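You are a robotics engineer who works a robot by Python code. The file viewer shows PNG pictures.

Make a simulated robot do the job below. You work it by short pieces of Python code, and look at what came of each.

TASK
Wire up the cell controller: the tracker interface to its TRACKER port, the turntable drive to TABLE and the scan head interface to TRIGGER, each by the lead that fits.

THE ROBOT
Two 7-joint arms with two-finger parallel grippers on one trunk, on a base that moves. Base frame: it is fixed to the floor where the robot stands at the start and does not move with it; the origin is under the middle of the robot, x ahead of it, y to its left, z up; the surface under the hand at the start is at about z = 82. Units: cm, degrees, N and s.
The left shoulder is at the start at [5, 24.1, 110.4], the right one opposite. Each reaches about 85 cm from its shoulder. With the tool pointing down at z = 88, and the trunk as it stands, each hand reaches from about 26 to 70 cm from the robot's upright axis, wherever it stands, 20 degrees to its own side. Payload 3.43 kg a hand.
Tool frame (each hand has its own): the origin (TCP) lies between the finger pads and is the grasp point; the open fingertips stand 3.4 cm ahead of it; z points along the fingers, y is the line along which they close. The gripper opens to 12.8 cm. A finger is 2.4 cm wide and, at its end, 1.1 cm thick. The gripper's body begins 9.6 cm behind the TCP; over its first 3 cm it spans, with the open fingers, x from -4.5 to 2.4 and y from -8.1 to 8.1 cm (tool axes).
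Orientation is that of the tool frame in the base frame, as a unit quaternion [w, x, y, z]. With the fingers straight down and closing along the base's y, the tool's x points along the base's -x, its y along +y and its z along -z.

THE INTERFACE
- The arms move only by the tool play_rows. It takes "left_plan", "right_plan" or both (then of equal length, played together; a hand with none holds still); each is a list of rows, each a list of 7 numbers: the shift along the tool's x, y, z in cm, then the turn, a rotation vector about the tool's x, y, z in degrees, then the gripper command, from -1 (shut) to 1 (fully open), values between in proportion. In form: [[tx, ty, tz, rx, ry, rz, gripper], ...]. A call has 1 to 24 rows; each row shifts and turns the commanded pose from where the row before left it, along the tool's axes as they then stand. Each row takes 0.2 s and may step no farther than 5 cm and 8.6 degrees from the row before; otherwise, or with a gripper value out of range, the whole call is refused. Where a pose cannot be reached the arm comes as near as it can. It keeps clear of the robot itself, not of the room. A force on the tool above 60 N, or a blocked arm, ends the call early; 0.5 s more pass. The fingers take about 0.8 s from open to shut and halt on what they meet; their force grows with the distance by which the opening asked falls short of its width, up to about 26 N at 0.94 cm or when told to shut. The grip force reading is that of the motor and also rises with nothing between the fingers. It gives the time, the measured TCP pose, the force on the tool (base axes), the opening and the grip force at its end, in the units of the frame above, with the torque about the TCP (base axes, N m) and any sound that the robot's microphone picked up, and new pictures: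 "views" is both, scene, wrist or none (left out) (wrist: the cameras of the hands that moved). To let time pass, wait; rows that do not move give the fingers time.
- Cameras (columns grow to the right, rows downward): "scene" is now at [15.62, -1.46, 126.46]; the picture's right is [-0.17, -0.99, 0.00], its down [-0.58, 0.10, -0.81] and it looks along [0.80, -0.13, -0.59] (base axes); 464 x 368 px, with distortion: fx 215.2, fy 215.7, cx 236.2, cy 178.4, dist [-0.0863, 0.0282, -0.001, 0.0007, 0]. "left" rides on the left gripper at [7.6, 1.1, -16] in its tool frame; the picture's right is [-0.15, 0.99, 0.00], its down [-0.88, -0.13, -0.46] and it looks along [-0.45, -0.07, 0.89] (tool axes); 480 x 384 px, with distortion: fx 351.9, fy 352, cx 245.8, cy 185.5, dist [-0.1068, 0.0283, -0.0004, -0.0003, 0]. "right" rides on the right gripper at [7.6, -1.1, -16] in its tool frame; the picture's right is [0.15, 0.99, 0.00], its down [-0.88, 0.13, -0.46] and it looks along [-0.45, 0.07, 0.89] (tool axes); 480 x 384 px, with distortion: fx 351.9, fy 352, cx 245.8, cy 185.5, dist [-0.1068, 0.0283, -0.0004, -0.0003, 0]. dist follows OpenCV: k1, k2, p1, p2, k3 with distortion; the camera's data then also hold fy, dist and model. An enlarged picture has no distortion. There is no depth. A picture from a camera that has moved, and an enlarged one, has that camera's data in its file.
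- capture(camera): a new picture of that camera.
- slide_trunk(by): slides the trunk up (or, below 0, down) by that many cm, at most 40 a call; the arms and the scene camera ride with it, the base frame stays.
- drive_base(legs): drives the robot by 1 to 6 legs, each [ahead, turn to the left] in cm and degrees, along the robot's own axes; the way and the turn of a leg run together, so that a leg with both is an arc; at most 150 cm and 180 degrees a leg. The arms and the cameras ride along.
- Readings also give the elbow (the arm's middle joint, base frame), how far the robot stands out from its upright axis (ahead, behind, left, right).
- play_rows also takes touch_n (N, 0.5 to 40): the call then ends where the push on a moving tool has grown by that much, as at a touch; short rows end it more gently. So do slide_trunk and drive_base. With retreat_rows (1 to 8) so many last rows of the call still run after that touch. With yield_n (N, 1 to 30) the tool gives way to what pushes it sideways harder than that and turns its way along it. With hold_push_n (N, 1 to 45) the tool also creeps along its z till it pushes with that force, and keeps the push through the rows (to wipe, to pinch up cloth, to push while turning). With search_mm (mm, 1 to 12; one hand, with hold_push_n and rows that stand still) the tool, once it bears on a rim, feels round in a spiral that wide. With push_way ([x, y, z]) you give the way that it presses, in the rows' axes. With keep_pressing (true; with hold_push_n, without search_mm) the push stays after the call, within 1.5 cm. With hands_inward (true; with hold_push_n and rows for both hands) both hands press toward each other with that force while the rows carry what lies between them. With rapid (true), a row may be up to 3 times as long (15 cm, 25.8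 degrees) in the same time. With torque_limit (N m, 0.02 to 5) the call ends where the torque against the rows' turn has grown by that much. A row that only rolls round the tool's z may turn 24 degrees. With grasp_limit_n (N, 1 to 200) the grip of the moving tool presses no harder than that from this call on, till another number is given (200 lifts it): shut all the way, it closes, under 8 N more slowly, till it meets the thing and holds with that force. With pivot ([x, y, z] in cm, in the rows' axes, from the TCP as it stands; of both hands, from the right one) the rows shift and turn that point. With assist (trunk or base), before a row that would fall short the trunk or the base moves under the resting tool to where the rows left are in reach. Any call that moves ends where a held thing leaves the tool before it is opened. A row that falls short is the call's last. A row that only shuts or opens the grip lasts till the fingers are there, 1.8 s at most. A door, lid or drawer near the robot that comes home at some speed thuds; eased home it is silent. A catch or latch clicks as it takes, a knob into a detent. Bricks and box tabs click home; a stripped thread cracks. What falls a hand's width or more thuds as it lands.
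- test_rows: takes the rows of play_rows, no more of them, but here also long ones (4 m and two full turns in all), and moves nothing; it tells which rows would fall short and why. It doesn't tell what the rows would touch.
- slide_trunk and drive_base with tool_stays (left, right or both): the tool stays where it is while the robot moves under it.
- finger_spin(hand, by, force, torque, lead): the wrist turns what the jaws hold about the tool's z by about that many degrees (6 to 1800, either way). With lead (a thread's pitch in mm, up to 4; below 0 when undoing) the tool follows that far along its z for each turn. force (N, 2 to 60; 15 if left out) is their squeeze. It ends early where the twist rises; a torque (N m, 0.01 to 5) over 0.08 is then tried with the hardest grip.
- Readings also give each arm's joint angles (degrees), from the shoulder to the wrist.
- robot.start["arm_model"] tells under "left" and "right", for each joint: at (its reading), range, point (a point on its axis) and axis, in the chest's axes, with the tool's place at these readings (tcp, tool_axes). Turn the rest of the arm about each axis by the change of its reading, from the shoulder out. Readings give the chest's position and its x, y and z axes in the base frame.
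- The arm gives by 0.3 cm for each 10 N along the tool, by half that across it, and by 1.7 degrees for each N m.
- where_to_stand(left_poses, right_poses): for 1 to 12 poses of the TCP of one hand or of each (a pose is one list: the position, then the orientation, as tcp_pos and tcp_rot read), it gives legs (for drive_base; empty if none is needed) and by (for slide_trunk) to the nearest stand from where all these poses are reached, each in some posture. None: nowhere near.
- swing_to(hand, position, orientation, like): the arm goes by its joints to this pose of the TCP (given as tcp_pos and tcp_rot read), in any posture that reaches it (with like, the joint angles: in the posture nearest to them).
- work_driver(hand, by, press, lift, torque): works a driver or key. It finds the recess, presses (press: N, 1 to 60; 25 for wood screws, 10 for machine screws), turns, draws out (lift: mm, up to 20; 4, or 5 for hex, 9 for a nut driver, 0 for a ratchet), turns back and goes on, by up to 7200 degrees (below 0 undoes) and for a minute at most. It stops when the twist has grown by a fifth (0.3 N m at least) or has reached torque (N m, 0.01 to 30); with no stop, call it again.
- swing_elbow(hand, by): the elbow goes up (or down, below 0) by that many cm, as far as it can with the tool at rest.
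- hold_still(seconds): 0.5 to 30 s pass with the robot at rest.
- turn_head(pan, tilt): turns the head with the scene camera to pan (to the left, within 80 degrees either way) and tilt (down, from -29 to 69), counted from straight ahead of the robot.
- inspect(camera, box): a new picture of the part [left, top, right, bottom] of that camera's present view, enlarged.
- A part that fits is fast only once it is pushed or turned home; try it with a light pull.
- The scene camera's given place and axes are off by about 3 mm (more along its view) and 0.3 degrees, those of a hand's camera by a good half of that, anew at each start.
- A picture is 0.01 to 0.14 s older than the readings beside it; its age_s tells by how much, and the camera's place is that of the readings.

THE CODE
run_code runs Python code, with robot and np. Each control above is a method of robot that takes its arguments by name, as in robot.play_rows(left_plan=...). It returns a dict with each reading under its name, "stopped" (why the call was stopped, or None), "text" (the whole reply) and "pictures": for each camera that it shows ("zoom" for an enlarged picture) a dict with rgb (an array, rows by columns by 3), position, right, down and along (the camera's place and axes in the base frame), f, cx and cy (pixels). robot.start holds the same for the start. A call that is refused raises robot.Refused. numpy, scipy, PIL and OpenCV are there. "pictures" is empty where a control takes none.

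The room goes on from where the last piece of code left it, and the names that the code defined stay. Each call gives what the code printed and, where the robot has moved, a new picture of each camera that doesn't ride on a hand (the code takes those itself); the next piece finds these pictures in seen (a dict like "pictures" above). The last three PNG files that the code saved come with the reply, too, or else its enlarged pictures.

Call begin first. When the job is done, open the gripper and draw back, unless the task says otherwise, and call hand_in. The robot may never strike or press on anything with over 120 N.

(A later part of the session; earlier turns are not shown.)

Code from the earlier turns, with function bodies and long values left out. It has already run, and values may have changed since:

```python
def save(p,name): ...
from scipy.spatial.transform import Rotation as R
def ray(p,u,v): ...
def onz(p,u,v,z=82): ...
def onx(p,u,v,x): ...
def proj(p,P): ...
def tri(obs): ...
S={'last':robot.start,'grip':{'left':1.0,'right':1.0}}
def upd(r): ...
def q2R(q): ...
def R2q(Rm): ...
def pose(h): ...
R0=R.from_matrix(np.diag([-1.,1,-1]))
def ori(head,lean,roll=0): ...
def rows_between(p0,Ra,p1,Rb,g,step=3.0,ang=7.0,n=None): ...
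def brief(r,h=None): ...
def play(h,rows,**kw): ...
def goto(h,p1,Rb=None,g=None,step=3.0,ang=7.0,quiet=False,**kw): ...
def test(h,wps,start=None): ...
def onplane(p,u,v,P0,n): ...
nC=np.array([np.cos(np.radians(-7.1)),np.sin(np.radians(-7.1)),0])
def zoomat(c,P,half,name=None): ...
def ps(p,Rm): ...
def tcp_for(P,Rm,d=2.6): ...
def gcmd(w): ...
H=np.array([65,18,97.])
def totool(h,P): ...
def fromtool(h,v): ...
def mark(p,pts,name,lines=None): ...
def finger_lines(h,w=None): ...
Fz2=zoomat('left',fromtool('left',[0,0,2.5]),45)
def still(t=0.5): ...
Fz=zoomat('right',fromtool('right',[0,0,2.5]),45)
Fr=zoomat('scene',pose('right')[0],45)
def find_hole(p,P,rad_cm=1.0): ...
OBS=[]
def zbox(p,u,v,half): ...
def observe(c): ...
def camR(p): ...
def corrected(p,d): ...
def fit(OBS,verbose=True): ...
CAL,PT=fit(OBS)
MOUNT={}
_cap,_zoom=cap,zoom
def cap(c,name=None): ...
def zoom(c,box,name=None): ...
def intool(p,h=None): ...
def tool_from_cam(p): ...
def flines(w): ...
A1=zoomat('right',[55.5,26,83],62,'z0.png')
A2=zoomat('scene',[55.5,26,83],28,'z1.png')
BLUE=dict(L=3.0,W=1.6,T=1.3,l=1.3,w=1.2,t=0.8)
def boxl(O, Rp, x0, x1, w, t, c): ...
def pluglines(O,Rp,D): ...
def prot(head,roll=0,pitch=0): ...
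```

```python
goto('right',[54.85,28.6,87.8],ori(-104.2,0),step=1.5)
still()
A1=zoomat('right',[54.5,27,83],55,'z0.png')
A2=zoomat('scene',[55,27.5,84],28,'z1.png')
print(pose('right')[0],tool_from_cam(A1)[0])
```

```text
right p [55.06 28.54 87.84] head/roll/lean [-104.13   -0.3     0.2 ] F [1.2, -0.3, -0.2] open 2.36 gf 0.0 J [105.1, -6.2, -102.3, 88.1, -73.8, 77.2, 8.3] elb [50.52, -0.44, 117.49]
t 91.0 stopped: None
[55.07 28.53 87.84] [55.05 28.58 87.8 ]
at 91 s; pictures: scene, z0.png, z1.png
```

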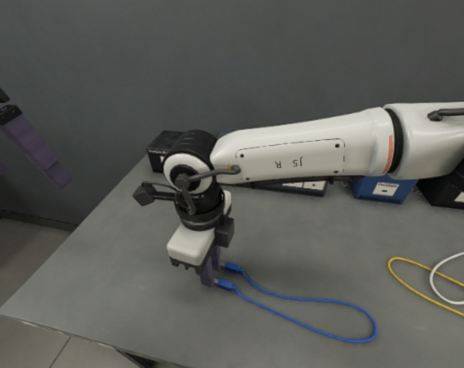

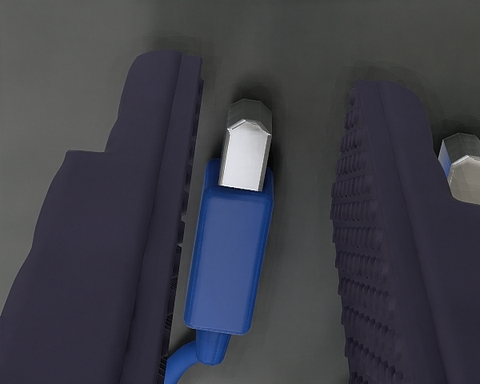

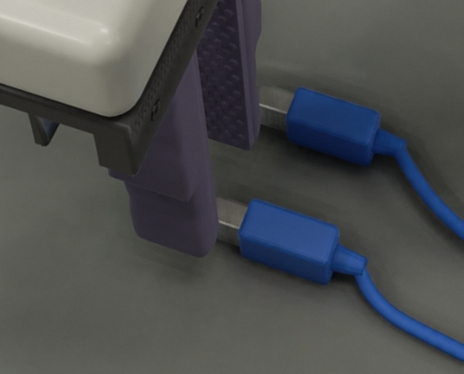

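```python
for n,a,b in [('nf',(207,194),(241,232)),('ff',(268,201),(253,202)),('nb',(187,323),(331,260)),('fb',(247,331),(339,229))]:
    X,er=tri([(A1,*a),(A2,*b)]); print(n,X,er,totool('right',X), totool('right',onz(A1,*a,83.6)))
O=np.array([54.45,27.1,82.8]);Rp=prot(75.8,90)
mark(A1,[],'z0.png',pluglines(O,Rp,BLUE)+finger_lines('right'))
mark(A2,[],'z1.png',pluglines(O,Rp,BLUE)+finger_lines('right',4.5))
```

```text
nf [53.9  27.11 83.21] [0.02, 0.02] [-1.67 -0.78  4.63] [-1.49 -0.77  4.24]
ff [54.95 26.84 83.1 ] [0.06, 0.06] [-1.67  0.31  4.74] [-1.47  0.32  4.24]
nb [53.23 24.3  83.09] [0.07, 0.07] [-4.55 -0.74  4.75] [-4.2  -0.81  4.24]
fb [54.29 24.07 83.06] [0.04, 0.04] [-4.51  0.34  4.78] [-4.21  0.33  4.24]
at 91 s; pictures: z0.png, z1.png
```

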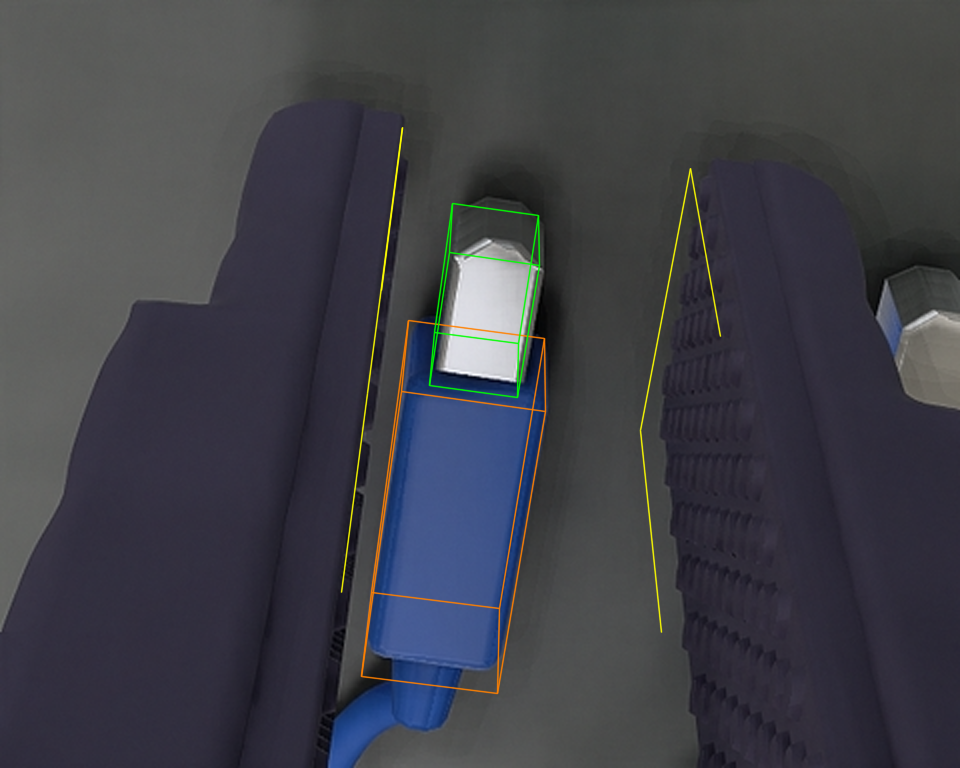

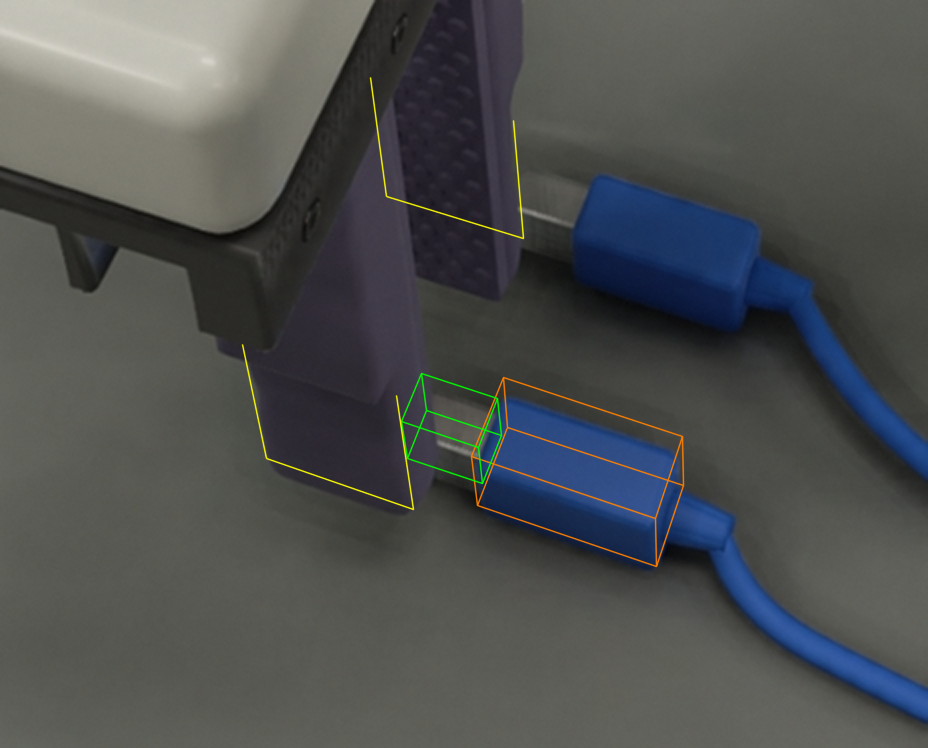

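```python
def shift(h,dw,n=1,g=None,rot=None,hold=0,**kw):
    p,Rm=pose(h); g=S['grip'][h] if g is None else g
    t=Rm.inv().apply(np.array(dw,float)/n)
    rows=[[*map(float,t),0,0,0,g]]*n+[[0,0,0,0,0,0,g]]*hold
    return play(h,rows,**kw)
def tshift(h,t,n=1,g=None,hold=0,**kw):
    g=S['grip'][h] if g is None else g
    rows=[[*map(float,np.array(t,float)/n),0,0,0,g]]*n+[[0,0,0,0,0,0,g]]*hold
    return play(h,rows,**kw)
brief(tshift('right',[-0.05,-0.22,1.4],3),'right')
r=tshift('right',[0,0,1.8],12,touch_n=3); brief(r,'right'); 
brief(still(),'right')
A1=zoomat('right',[54.5,27,83],55,'z0.png')
A2=zoomat('scene',[55,27.5,83],28,'z1.png')
```

```text
right p [54.75 28.37 86.3 ] head/roll/lean [-104.13   -0.16    0.02] F [-0.1, -0.2, 0.7] open 2.36 gf 0.0 J [103.9, -6.3, -103.5, 89.0, -75.2, 75.7, 9.3] elb [50.59, -0.34, 117.03]
t 92.3 stopped: None
right p [54.81 28.41 85.47] head/roll/lean [-104.13   -0.16    0.02] F [-0.9, 0.5, 0.2] open 2.36 gf 0.1 J [103.1, -6.5, -104.4, 89.2, -76.1, 74.8, 9.7] elb [50.91, -0.28, 116.51]
t 94.8 stopped: stopped in row 10 (right hand): the force on the tool changed by as much as was asked; the commanded pose now lies on the row's line, as far along as the tool got
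right p [54.72 28.26 85.41] head/roll/lean [-104.13   -0.16    0.02] F [0.1, 1.0, 0.7] open 2.36 gf 0.1 J [103.1, -6.4, -104.4, 89.4, -76.1, 74.7, 9.7] elb [50.69, -0.51, 116.46]
t 95.3 stopped: None
at 95 s; pictures: scene, z0.png, z1.png
```

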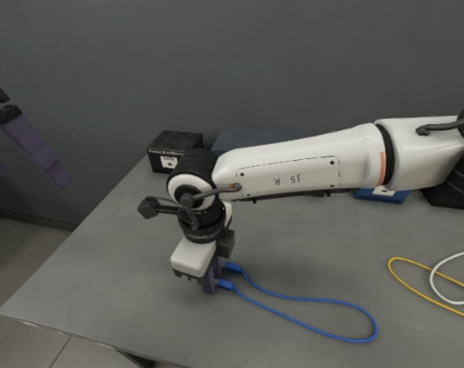

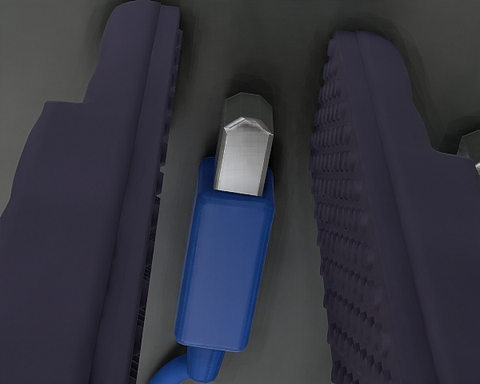

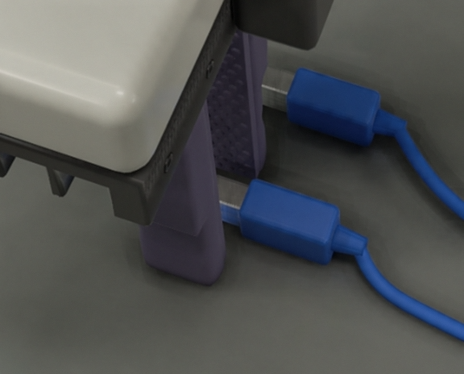

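```python
T1=intool(A1)
for n,a,z in [('top nf',(200,194),1.85),('top ff',(269,202),1.85),('top nb',(177,341),1.85),('top fb',(243,351),1.85),('bot nf',(203,157),3.4),('nose top base l',(214,189),2.03),('nose top base r',(262,196),2.03),('nose tip top',(248,118),2.1),('nose tip bot',(248,92),3.1),('finger rear tip R',(333,35),3.4),('finger rear tip L',(180,8),3.4),('finger front tip R',(311,160),3.4)]:
    print(n,onz(T1,*a,z))
```

```text
top nf [-1.26 -0.45  1.85]
top ff [-1.24  0.66  1.85]
top nb [-4.1  -0.47  1.85]
top fb [-4.14  0.67  1.85]
bot nf [-1.34 -0.43  3.4 ]
nose top base l [-1.23 -0.23  2.03]
nose top base r [-1.24  0.55  2.03]
nose tip top [0.05 0.13 2.1 ]
nose tip bot [0.08 0.13 3.1 ]
finger rear tip R [1.15 1.38 3.4 ]
finger rear tip L [ 1.25 -1.15  3.4 ]
finger front tip R [-1.13  1.41  3.4 ]
at 95 s; pictures: none, as the robot has not moved
```

```python
MOUNT['right']['position']=MOUNT['right']['position']+np.array([0,-0.12,0])
MOUNT['left']['position']=MOUNT['left']['position']+np.array([0.04,-0.06,0])
tshift('right',[0.1,0,-0.12],1)
def grip(h,w,**kw):
    g=-1.0 if w<=0 else gcmd(w)
    r=play(h,[[0,0,0,0,0,0,g]],**kw); return r
grip('right',1.3)
brief(grip('right',0),'right')
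brief(tshift('right',[0,0,-4],5,hold=2),'right')
A1=zoomat('right',fromtool('right',[-1.5,0,2.7]),55,'z0.png')
A2=zoomat('scene',fromtool('right',[-1.5,0,2.7]),34,'z1.png')
```

```text
right p [54.9  28.43 85.59] head/roll/lean [-104.13   -0.16    0.02] F [-0.4, 0.2, 0.4] open 0.71 gf 25.5 J [103.1, -6.6, -104.3, 89.0, -76.0, 74.9, 9.5] elb [50.69, -0.46, 116.41]
t 97.2 stopped: None
right p [54.92 28.48 89.68] head/roll/lean [-104.13   -0.16    0.02] F [0.1, 0.1, -0.9] open 0.7 gf 26.4 J [106.5, -5.8, -100.4, 88.5, -72.7, 78.8, 8.6] elb [50.22, -0.87, 118.33]
t 98.7 stopped: None
at 99 s; pictures: scene, z0.png, z1.png
```

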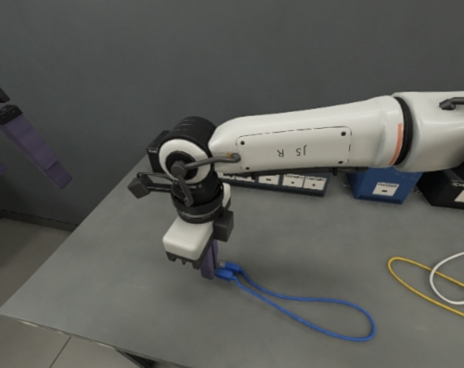

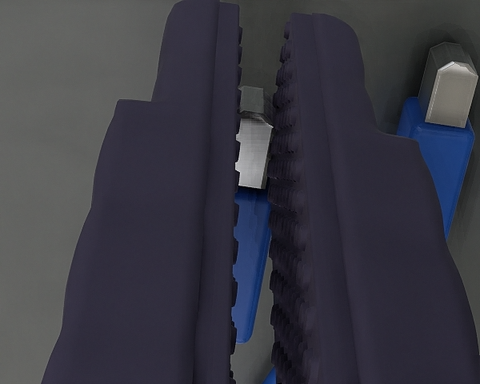

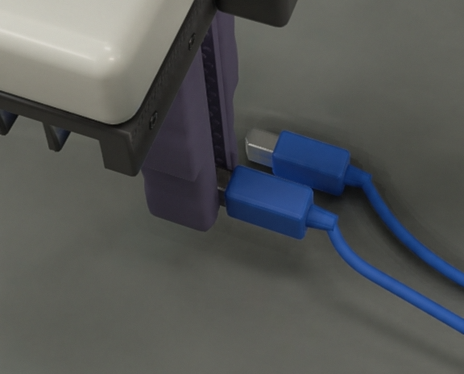

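```python
HD=-7.05
nC=np.array([np.cos(np.radians(HD)),np.sin(np.radians(HD)),0]); tC=np.array([-nC[1],nC[0],0]); UP=np.array([0,0,1.])
RA=ori(HD+180,0,-45); RB=ori(HD,30,-45)
OA=np.array([-1.4,0,2.72]); HO=np.array([67,20,95.])
goto('right',[57,27,96],ori(-115,0),step=2,ang=5,quiet=True)
goto('right',[64,22,98],ori(-170,0,-10),step=2,ang=5,quiet=True)
goto('right',HO-RA.apply(OA),RA,step=2,ang=5)
still()
A2=zoomat('scene',HO,34,'z1.png')
```

```text
right p [68.07 17.82 96.8 ] head/roll/lean [172.67 -44.75   0.04] F [0.9, -0.4, 0.1] open 0.7 gf 25.6 J [96.9, 32.9, -93.4, 90.2, -56.5, 53.7, 48.9] elb [45.38, -20.57, 113.29]
t 104.8 stopped: None
at 105 s; pictures: scene, z1.png
```

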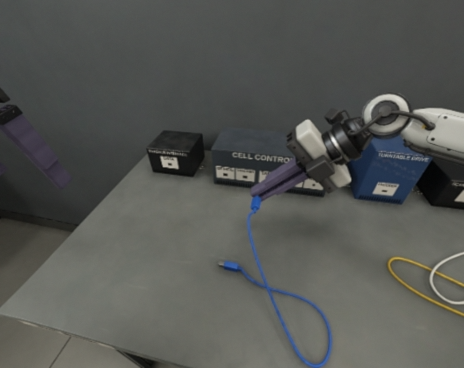

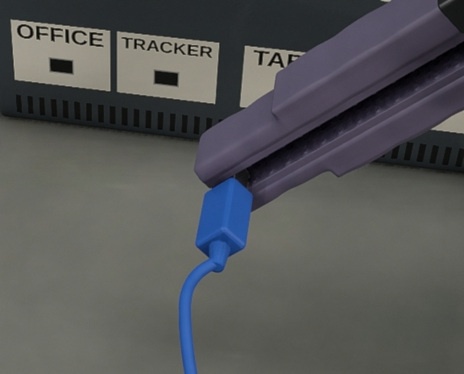

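```python
def plug_from_A(OA):
    p,Rm=pose('right'); 
    # plug axes: x=+x tool, y(wide)=+z tool, z(thin)=-y tool
    return p+Rm.apply(OA), Rm*R.from_matrix(np.array([[1,0,0],[0,0,1],[0,-1,0]]).T)
O,Rp=plug_from_A(OA); print(O,Rp.as_euler('ZYX',degrees=True))
pB=O-1.9*Rp.apply([1,0,0])-RB.apply([0,0,2.4])
goto('left',pB-RB.apply([0,0,12])+np.array([3,0,0]),RB,g=gcmd(3.4),quiet=True)
goto('left',pB-RB.apply([0,0,3.5]),RB,step=1.5)
still()
O,Rp=plug_from_A(OA)
B1=zoomat('left',O-1.0*nC,62); mark(B1,[],'z0.png',pluglines(O,Rp,BLUE))
B2=zoomat('scene',O-1.0*nC,34); mark(B2,[],'z1.png',pluglines(O,Rp,BLUE)+finger_lines('left'))
B3=zoomat('right',O-1.0*nC,90); mark(B3,[],'z2.png',pluglines(O,Rp,BLUE)+finger_lines('left'))
```

```text
[66.91 19.89 94.88] [ -7.31   0.02 -45.35]
  ERR 0.33 0.28 time_s: 107.7
left_tcp_pos: [61.64, 29.74, 103.64]
left_tcp_rot: [0.215, -0.043, 0.898, -0.382]
left_wrist_force: [0.2, 0.6, 0.1]
left_ft_torque: [0.01, 0.01, -0.04]
left_opening: 3.41
left_finger_force: 0.0
left_joint angles: [118.9, 71.3, -102.7, 134.9, 93.1, -43.4, 80.8]
left_elbow: [39.52, 72.79, 115.69]
right_tcp_pos: [68.05, 17.84, 96.78]
right_tcp_rot: [-0.379, 0.923, -0.059, 0.024]
right_w
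left p [62.79 24.02 98.6 ] head/roll/lean [ -7.27 -45.14  30.13] F [0.4, -0.8, -0.2] open 3.41 gf 0.1 J [109.6, 59.1, -105.1, 133.9, 70.0, -37.6, 100.4] elb [45.49, 68.99, 115.7]
t 109.3 stopped: None
at 110 s; pictures: scene, z0.png, z1.png, z2.png
```

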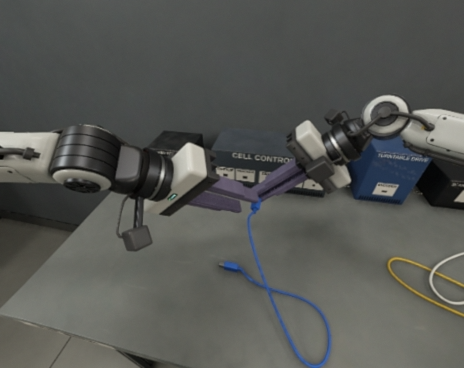

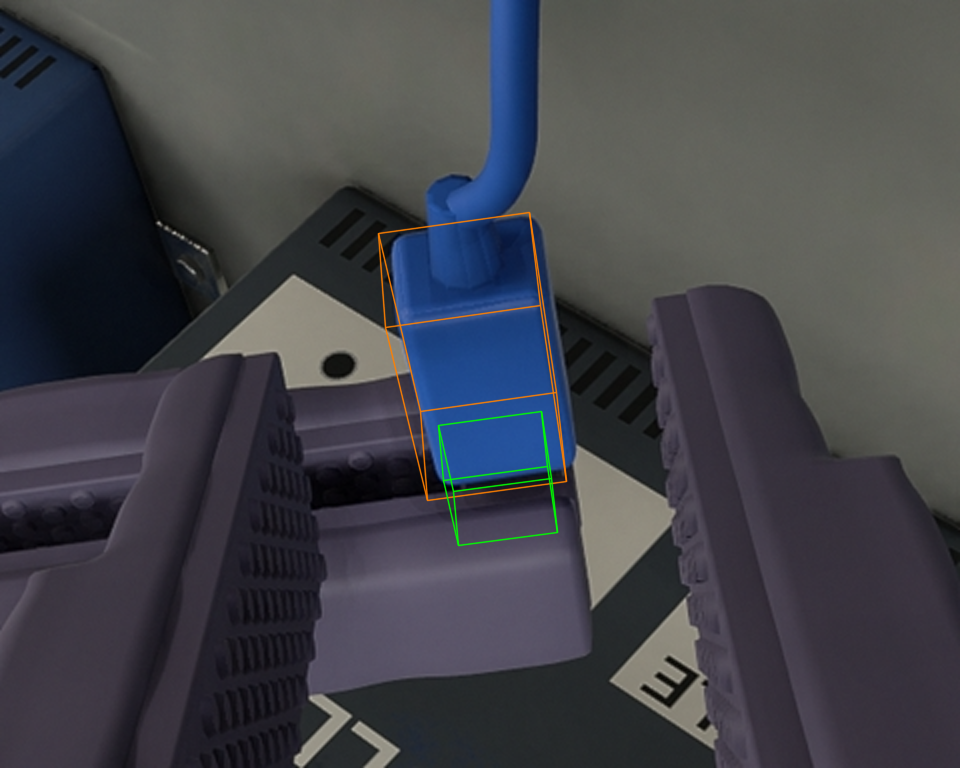

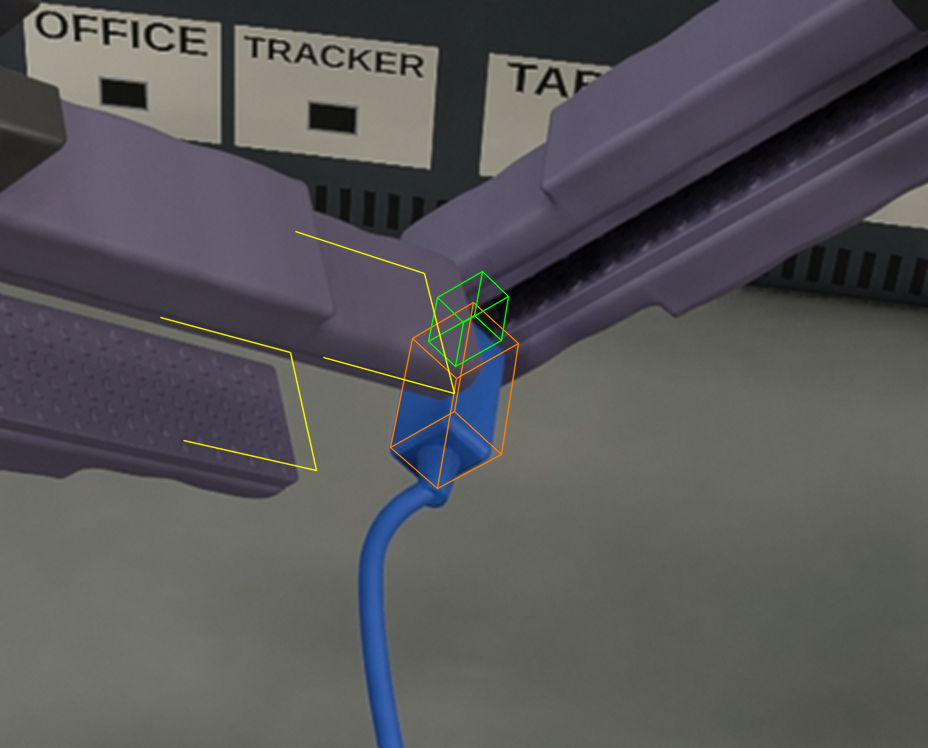

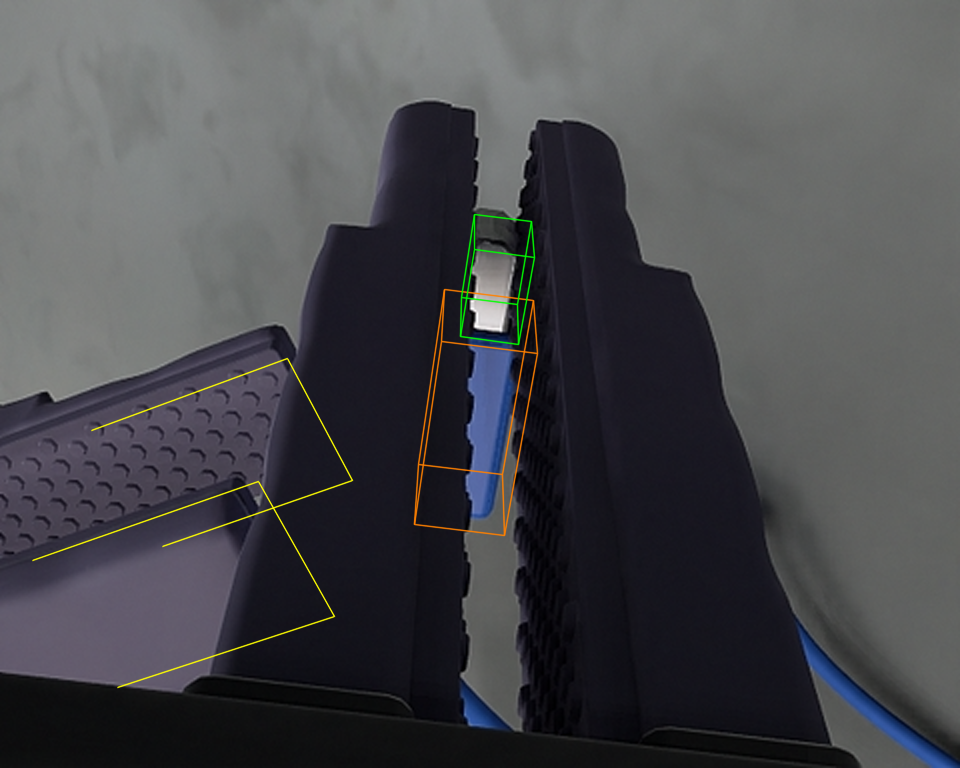

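```python
BLUE=dict(L=2.9,W=1.55,T=1.3,l=1.3,w=1.17,t=0.8)
RB2=Rp*R.from_euler('y',-30,degrees=True)*R0
pB=O-1.95*Rp.apply([1,0,0])-RB2.apply([0,0,2.4])
goto('left',pB,RB2,step=0.7,touch_n=4)
still()
O,Rp=plug_from_A(OA)
print('plug in left',totool('left',O),totool('left',O-2.9*Rp.apply([1,0,0])))
B1=zoomat('left',O-1.0*nC,62); mark(B1,[],'z0.png',pluglines(O,Rp,BLUE)+finger_lines('left'))
B2=zoomat('scene',O-1.0*nC,34); mark(B2,[],'z1.png')
T1=intool(B1)
```

```text
left p [63.95 21.88 96.17] head/roll/lean [ -7.22 -45.16  29.99] F [0.3, 0.1, 0.2] open 3.41 gf 0.1 J [106.2, 53.2, -106.5, 130.5, 61.9, -36.0, 106.8] elb [47.76, 66.94, 115.15]
t 111.5 stopped: None
plug in left [-1.75 -0.21  3.4 ] [ 0.75 -0.21  1.94]
at 112 s; pictures: scene, z0.png, z1.png
```

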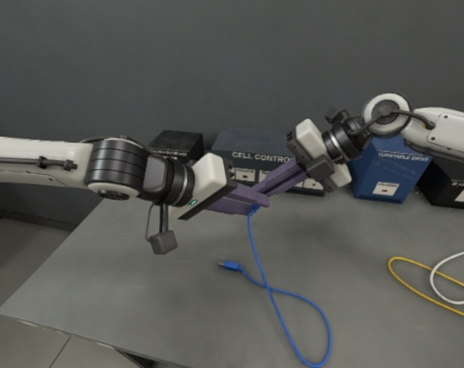

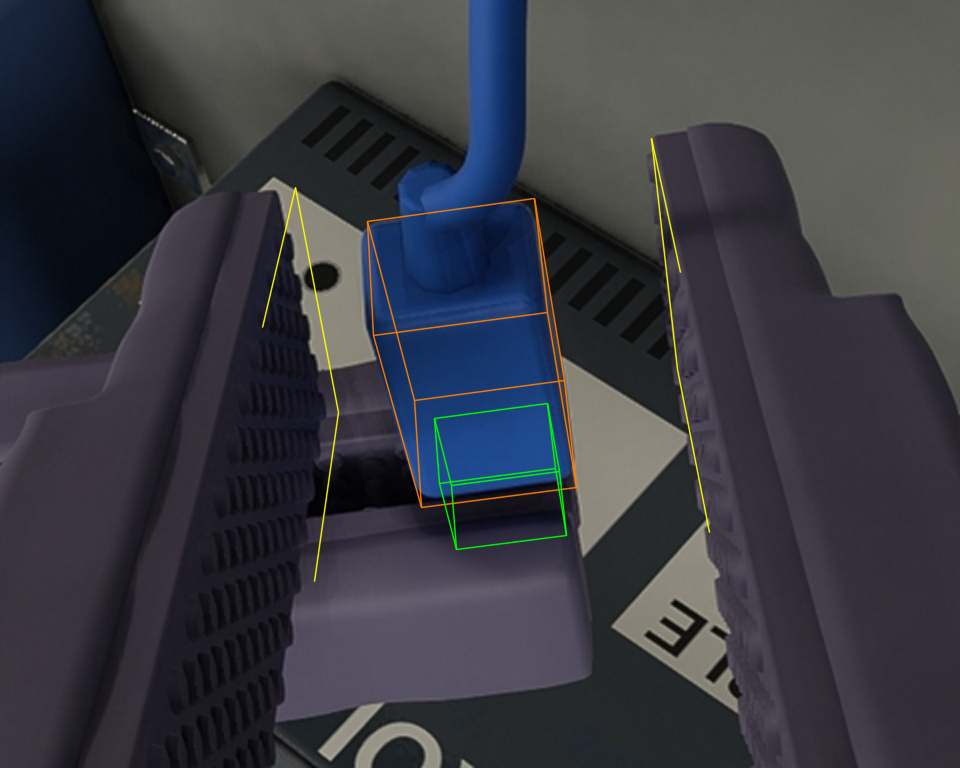

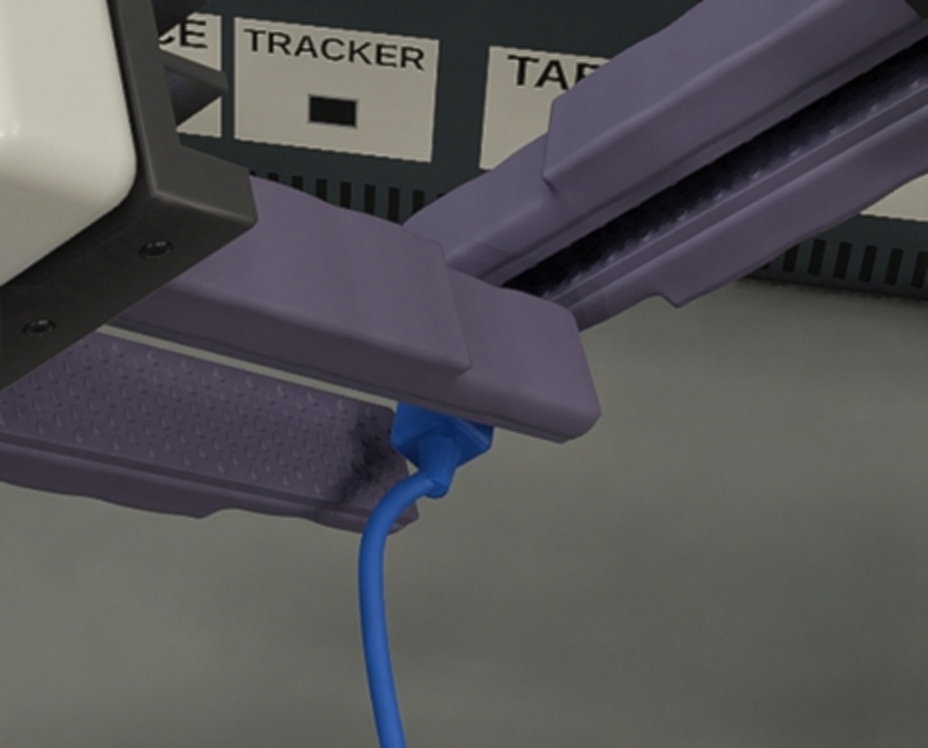

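```python
tshift('left',[0,-0.13,0],1)
grip('left',2.0)
r=grip('left',0); brief(r)
if 1.15<r['left_opening']<1.7:
    brief(grip('right',2.4))
    tshift('right',[1.5,0,-1.0],2)
    brief(tshift('right',[2,0,-7],4))
B1=zoomat('left',fromtool('left',[-1.5,0,3.2]),55,'z0.png')
B2=zoomat('scene',fromtool('left',[-1.5,0,3.2]),34,'z1.png')
```

```text
left p [63.86 21.85 96.4 ] head/roll/lean [ -7.36 -45.34  30.18] F [-0.3, 0.2, 0.2] open 1.48 gf 25.8 J [106.4, 53.3, -106.4, 130.6, 62.2, -36.1, 106.6] elb [48.11, 66.65, 115.14]
right p [68.06 17.84 96.79] head/roll/lean [172.67 -44.65   0.03] F [-0.5, 0.3, -1.1] open 0.7 gf 25.9 J [97.1, 32.8, -93.4, 90.1, -56.5, 53.8, 49.0] elb [45.52, -20.36, 113.04]
t 113.8 stopped: None
left p [63.88 21.89 96.36] head/roll/lean [ -7.17 -45.27  30.1 ] F [-0.2, -0.1, 0.2] open 1.48 gf 26.0 J [106.4, 53.3, -106.5, 130.6, 62.2, -36.1, 106.7] elb [47.52, 66.95, 114.98]
right p [68.06 17.85 96.79] head/roll/lean [172.67 -44.65   0.03] F [0.3, 0.5, 0.1] open 2.39 gf 0.0 J [97.1, 32.8, -93.4, 90.1, -56.5, 53.8, 49.0] elb [45.46, -20.53, 113.44]
t 114.6 stopped: None
left p [63.88 21.88 96.37] head/roll/lean [ -7.32 -45.24  30.16] F [0.4, 0.2, -0.1] open 1.48 gf 25.5 J [106.4, 53.3, -106.4, 130.6, 62.1, -36.1, 106.7] elb [47.76, 66.8, 114.64]
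right p [ 70.8   11.81 102.44] head/roll/lean [172.67 -44.65   0.03] F [1.0, 0.8, 0.5] open 2.39 gf 0.0 J [100.1, 35.2, -88.7, 79.7, -50.8, 66.8, 41.5] elb [44.59, -21.34, 114.73]
t 116.5 stopped: None
at 117 s; pictures: scene, z0.png, z1.png
```

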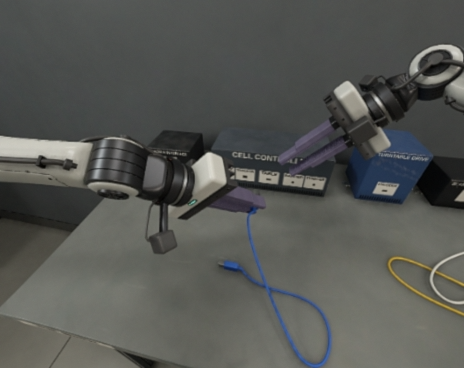

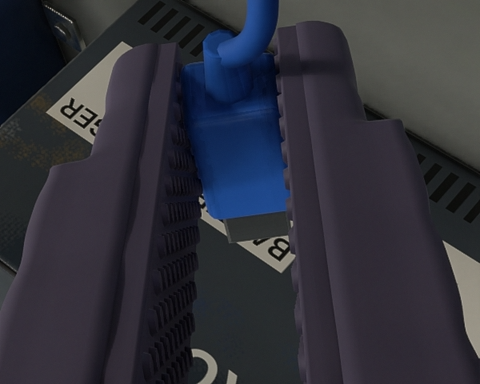

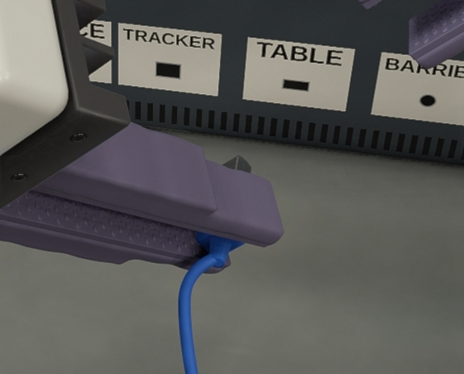

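```python
RI=ori(HD,30)
goto('right',[66,0,104],ori(-120,10,-10),g=1,quiet=True)
goto('left',[72,30,95],RI,step=2,ang=5)
goto('right',[64,2,102],ori(-30,30),quiet=True)
test('right',[([68,8,100],ori(30,50)),([75,18,96],ori(82,58))])
```

```text
left p [72.09 29.91 94.96] head/roll/lean [-7.01 -0.05 29.61] F [0.0, -0.2, -1.2] open 1.48 gf 26.0 J [119.9, 34.9, -115.5, 111.2, 80.5, -66.2, 78.0] elb [50.88, 58.88, 122.45]
t 121.9 stopped: None
right hand would fall short: row 2 (row 2: joint 7 at its end (1 is at the shoulder); short by 7.8 cm and 32.0 degrees; another posture of the arm reaches the last pose; with assist the robot looks for a place from which the rows are in reach)
at 125 s; pictures: scene
```

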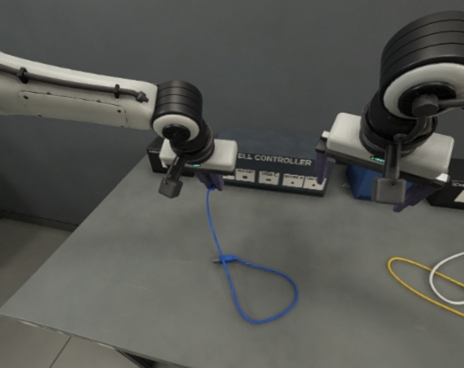

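```python
def viewpose(h,C,T,psi,pix_deg=8):
    C=np.array(C,float);T=np.array(T,float); d=(T-C)/np.linalg.norm(T-C)
    m=MOUNT[h]; a=np.cos(np.radians(pix_deg))*m['along']-np.sin(np.radians(pix_deg))*m['down']; rr=m['right']
    Mt=np.array([rr,np.cross(a,rr),a]).T
    rw=np.cross(UP,d); rw/=np.linalg.norm(rw)   # psi=0: camera below the hand
    rw=R.from_rotvec(np.radians(psi)*d).apply(rw)
    Mw=np.array([rw,np.cross(d,rw),d]).T
    Rm=R.from_matrix(Mw@Mt.T)
    return C-Rm.apply(m['position']),Rm
def lowest(p,Rm,w=12.8):
    pts=[[sx*1.2,sy*(w/2+1.1),3.4] for sx in (1,-1) for sy in (1,-1)]+[[x,y,z] for x in (-4.5,2.4) for y in (-8.1,8.1) for z in (-9.6,-13)]+[[x,y,z] for x in (10.5,) for y in (-3.5,3.5) for z in (-14.5,-19)]+[[x,y,-24] for x in(-5,5) for y in (-5,5)]
    W=p+Rm.apply(pts); return W.min(0),W.max(0)
Tg=fromtool('left',[-1.75,0,3.4])
for psi in range(-180,180,45):
    p,Rm=viewpose('right',Tg-30*tC+2*nC+3*UP,Tg,psi)
    r=robot.test_rows(right_plan=rows_between(*pose('right'),p,Rm,1,n=4))
    print(psi,p,lowest(p,Rm),r['text'][:140])
```

```text
-180 [74.56 16.29 91.86] (array([65.28, -8.3 , 80.85]), array([82.41, 20.01, 99.16])) every row is in reach
-135 [72.9  16.45 92.51] (array([59.43, -8.19, 81.62]), array([79.25, 20.51, 99.67])) every row is in reach
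-90 [72.19 16.65 94.14] (array([57.87, -7.6 , 86.27]), array([ 76.84,  20.54, 103.83])) right hand would fall short: row 2, 3, 4 (row 2: joint 5 at its end (1 is at the shoulder); short by 1.0 cm and 9.0 degrees; another posture
-45 [72.85 16.78 95.79] (array([59.39, -7.23, 89.3 ]), array([ 80.43,  20.64, 110.12])) every row is in reach
0 [74.49 16.76 96.51] (array([65.39, -7.64, 92.64]), array([ 82.69,  21.23, 111.66])) right hand would fall short: row 3, 4 (row 3: joint 7 at its end (1 is at the shoulder); short by 1.1 cm and 7.0 degrees; another posture of
45 [76.15 16.6  95.86] (array([68.34, -8.18, 88.22]), array([ 87.22,  21.39, 110.21])) right hand would fall short: row 4 (row 4: joint 7 at its end (1 is at the shoulder); short by 4.6 cm and 23.0 degrees; another posture of t
90 [76.85 16.4  94.23] (array([70.27, -8.55, 86.34]), array([ 88.83,  21.02, 103.87])) right hand would fall short: row 4 (row 4: joint 7 at its end (1 is at the shoulder); short by 1.9 cm and 10.0 degrees; no clear posture rea
135 [76.2  16.27 92.58] (array([68.89, -8.52, 82.49]), array([ 87.56,  20.33, 101.09])) right hand would fall short: row 4 (row 4: the arm is stretched; short by 1.8 cm and 10.0 degrees; the last pose is in reach with the trunk
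at 125 s; pictures: scene
```

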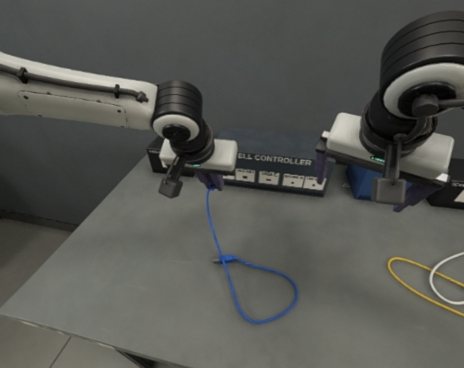

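```python
goto('left',[68,30,95],RI,quiet=True)
Tg=fromtool('left',[-1.75,0,3.4])
p,Rm=viewpose('right',Tg-29*tC+2*nC+3*UP,Tg,-45)
goto('right',p-6*tC+2*UP,Rm,quiet=True); goto('right',p,Rm)
still()
MB=np.array([-1.75,-0.05,3.4])
def plug_from_B(MB,pitch=0,lean=30):
    p,Rm=pose('left'); return p+Rm.apply(MB), Rm*R0.inv()*R.from_euler('y',lean-pitch,degrees=True)
O,Rp=plug_from_B(MB)
C1=zoomat('right',O,45); mark(C1,[],'z0.png',pluglines(O,Rp,BLUE)+finger_lines('left',1.48+2.2)[3:])
B1=zoomat('left',O,45); mark(intool(B1),[],'z1.png',[(totool('left',a),totool('left',b),c) for a,b,c in pluglines(O,Rp,BLUE)])
```

```text
right p [68.9 18.1 95.9] head/roll/lean [ 87.55 -37.28  66.26] F [0.0, -1.0, 0.0] open 12.84 gf 0.0 J [108.2, 36.3, -127.1, 99.8, -151.4, -23.3, -156.3] elb [43.42, -22.19, 116.74]
t 131.4 stopped: None
at 132 s; pictures: scene, z0.png, z1.png
```

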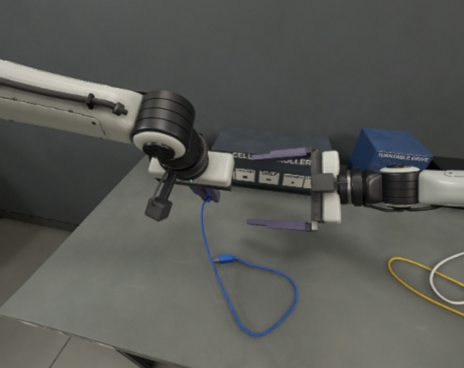

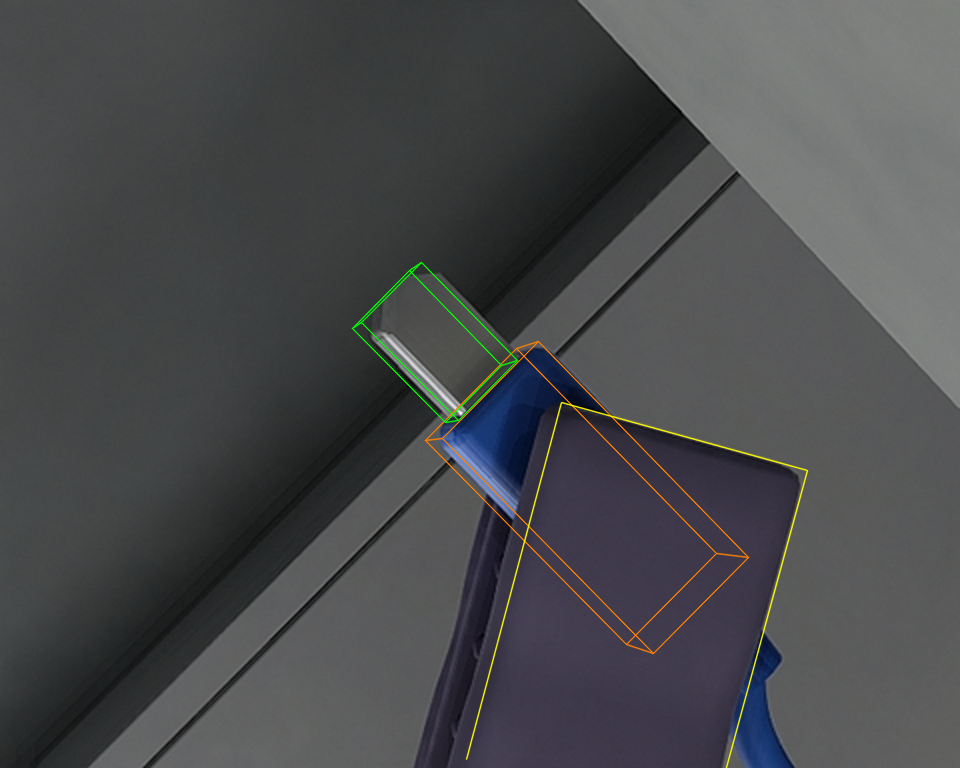

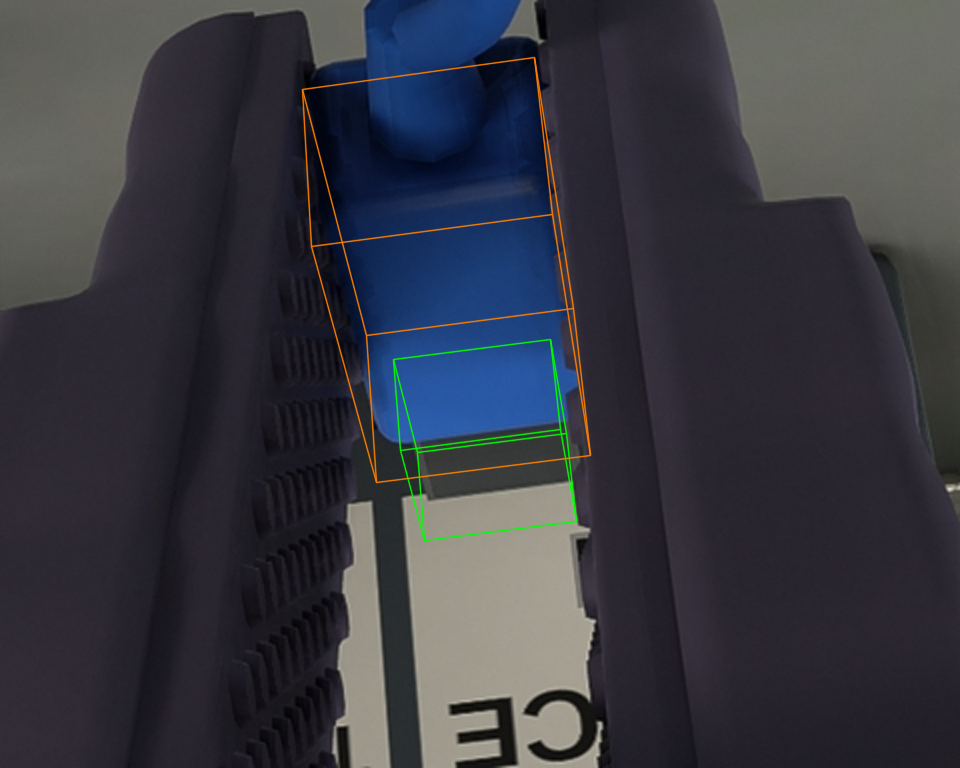

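```python
MB=np.array([-1.6,0.0,3.42])
def to_port(P,gap,D,RI=None,step=1.5,**kw):
    RI=RI or ori(HD,30)
    return goto('left',np.array(P)-(gap+D['l'])*nC-RI.apply(MB),RI,step=step,**kw)
PD=PT['data']
goto('left',[76,44,93],RI,step=1.5,quiet=True)
to_port(PD,3.0,BLUE)
still()
O,Rp=plug_from_B(MB)
B1=zoomat('left',(O+PD)/2,62); mark(B1,[PD],'z1.png',pluglines(O,Rp,BLUE))
print(find_hole(B1,PD))
```

```text
left p [82.1  48.25 88.73] head/roll/lean [-7.04 -0.13 30.09] F [0.1, -0.3, 0.5] open 1.48 gf 26.6 J [111.8, 53.9, -122.6, 93.3, 81.5, -51.2, 43.5] elb [47.32, 67.06, 116.17]
t 136.2 stopped: None
None
at 137 s; pictures: scene, z1.png
```

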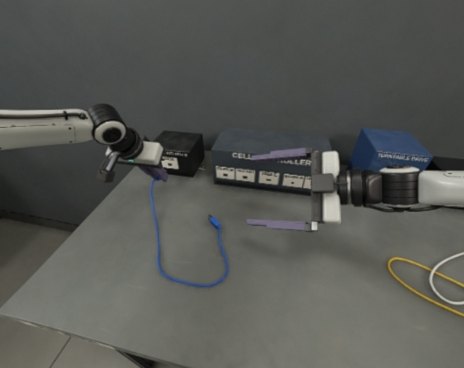

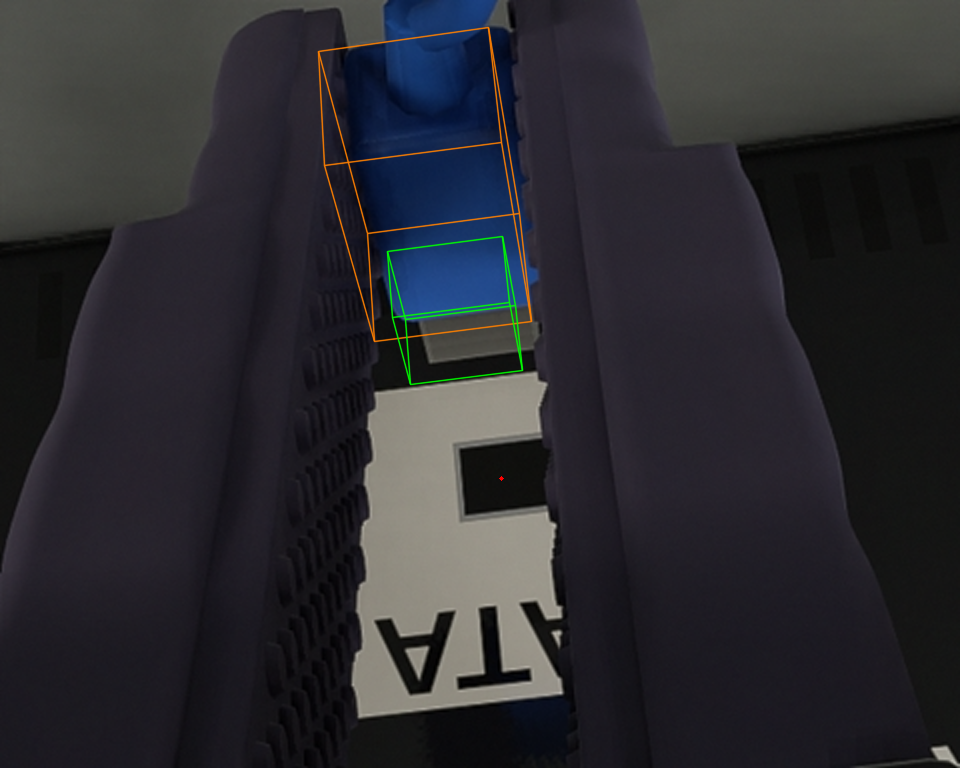

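```python
def px(u,v): return ((u-.5)/2,(v-.5)/2)
eT=np.array([-np.cos(np.radians(30)),0,np.sin(np.radians(30))]); uT=np.array([-np.sin(np.radians(30)),0,-np.cos(np.radians(30))]); yT=np.array([0,1.,0])
def inplug(X): X=np.array(X)-MB; return np.array([X@eT,X@yT,X@uT])
T1=intool(B1); Pt=totool('left',PD); print('port by readings',inplug(Pt))
for uv in [(461,448),(466,514),(540,440),(545,506)]: print(uv,inplug(onplane(T1,*px(*uv),Pt,eT)))
for uv in [(421,322),(429,362),(535,349)]: print('nose',uv,inplug(onplane(T1,*px(*uv),MB+0.4*uT,uT)))
Tg=PD-1.5*nC
p,Rm=viewpose('right',Tg-38*tC-12*nC+11*UP,Tg,-40)
print(p,lowest(p,Rm,9)); test('right',[(p,Rm)])
```

```text
port by readings [ 4.49  0.09 -0.11]
(461, 448) [ 4.49 -0.56 -0.52]
(466, 514) [ 4.49 -0.56  0.37]
(540, 440) [ 4.49  0.39 -0.49]
(545, 506) [4.49 0.37 0.39]
nose (421, 322) [ 0.21 -0.53  0.4 ]
nose (429, 362) [ 0.99 -0.55  0.4 ]
nose (535, 349) [1.   0.56 0.4 ]
[77.27 27.46 94.59] (array([59.03,  6.34, 89.15]), array([ 83.92,  32.1 , 112.42]))
every row is in reach
at 137 s; pictures: scene
```

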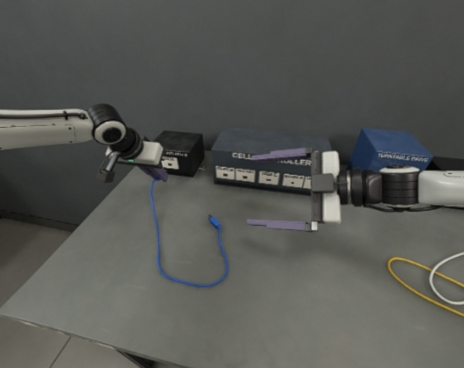

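```python
p,Rm=viewpose('right',Tg-38*tC-14*nC+12*UP,Tg,-40)
goto('right',p,Rm,g=gcmd(9),step=2)
def nudge(d,n=1,**kw):
    # d in plug axes: ahead, left, up
    return tshift('left',d[0]*eT+d[1]*yT+d[2]*uT,n,**kw)
brief(nudge([2.0,0.09,-0.07],4),'left')
def portlines(P,D,n=nC,t=tC):
    c=[np.array(P)+sy*t*D['pw']/2+sz*UP*D['ph']/2 for sy,sz in ((1,1),(1,-1),(-1,-1),(-1,1))]
    return [(c[i],c[(i+1)%4],(255,0,255)) for i in range(4)]
BLUE.update(pw=1.3,ph=0.88)
still(); O,Rp=plug_from_B(MB)
B1=zoomat('left',(O+PD)/2,45); mark(B1,[],'z1.png')
C1=zoomat('right',(O+PD)/2,34); mark(C1,[],'z0.png',pluglines(O,Rp,BLUE)[12:]+portlines(PD,BLUE))
```

```text
right p [76.12 27.44 95.33] head/roll/lean [ 69.7  -31.83  53.81] F [0.0, -0.2, 0.0] open 9.02 gf 0.1 J [109.6, 14.1, -120.5, 93.4, -136.7, 13.8, -144.6] elb [48.75, -11.53, 119.41]
t 138.4 stopped: None
left p [84.24 48.05 88.3 ] head/roll/lean [-6.92 -0.17 29.84] F [-0.1, -0.2, 0.5] open 1.48 gf 25.6 J [109.6, 51.0, -121.2, 87.6, 83.9, -50.5, 40.3] elb [48.0, 65.92, 116.54]
t 139.5 stopped: None
at 140 s; pictures: scene, z1.png, z0.png
```

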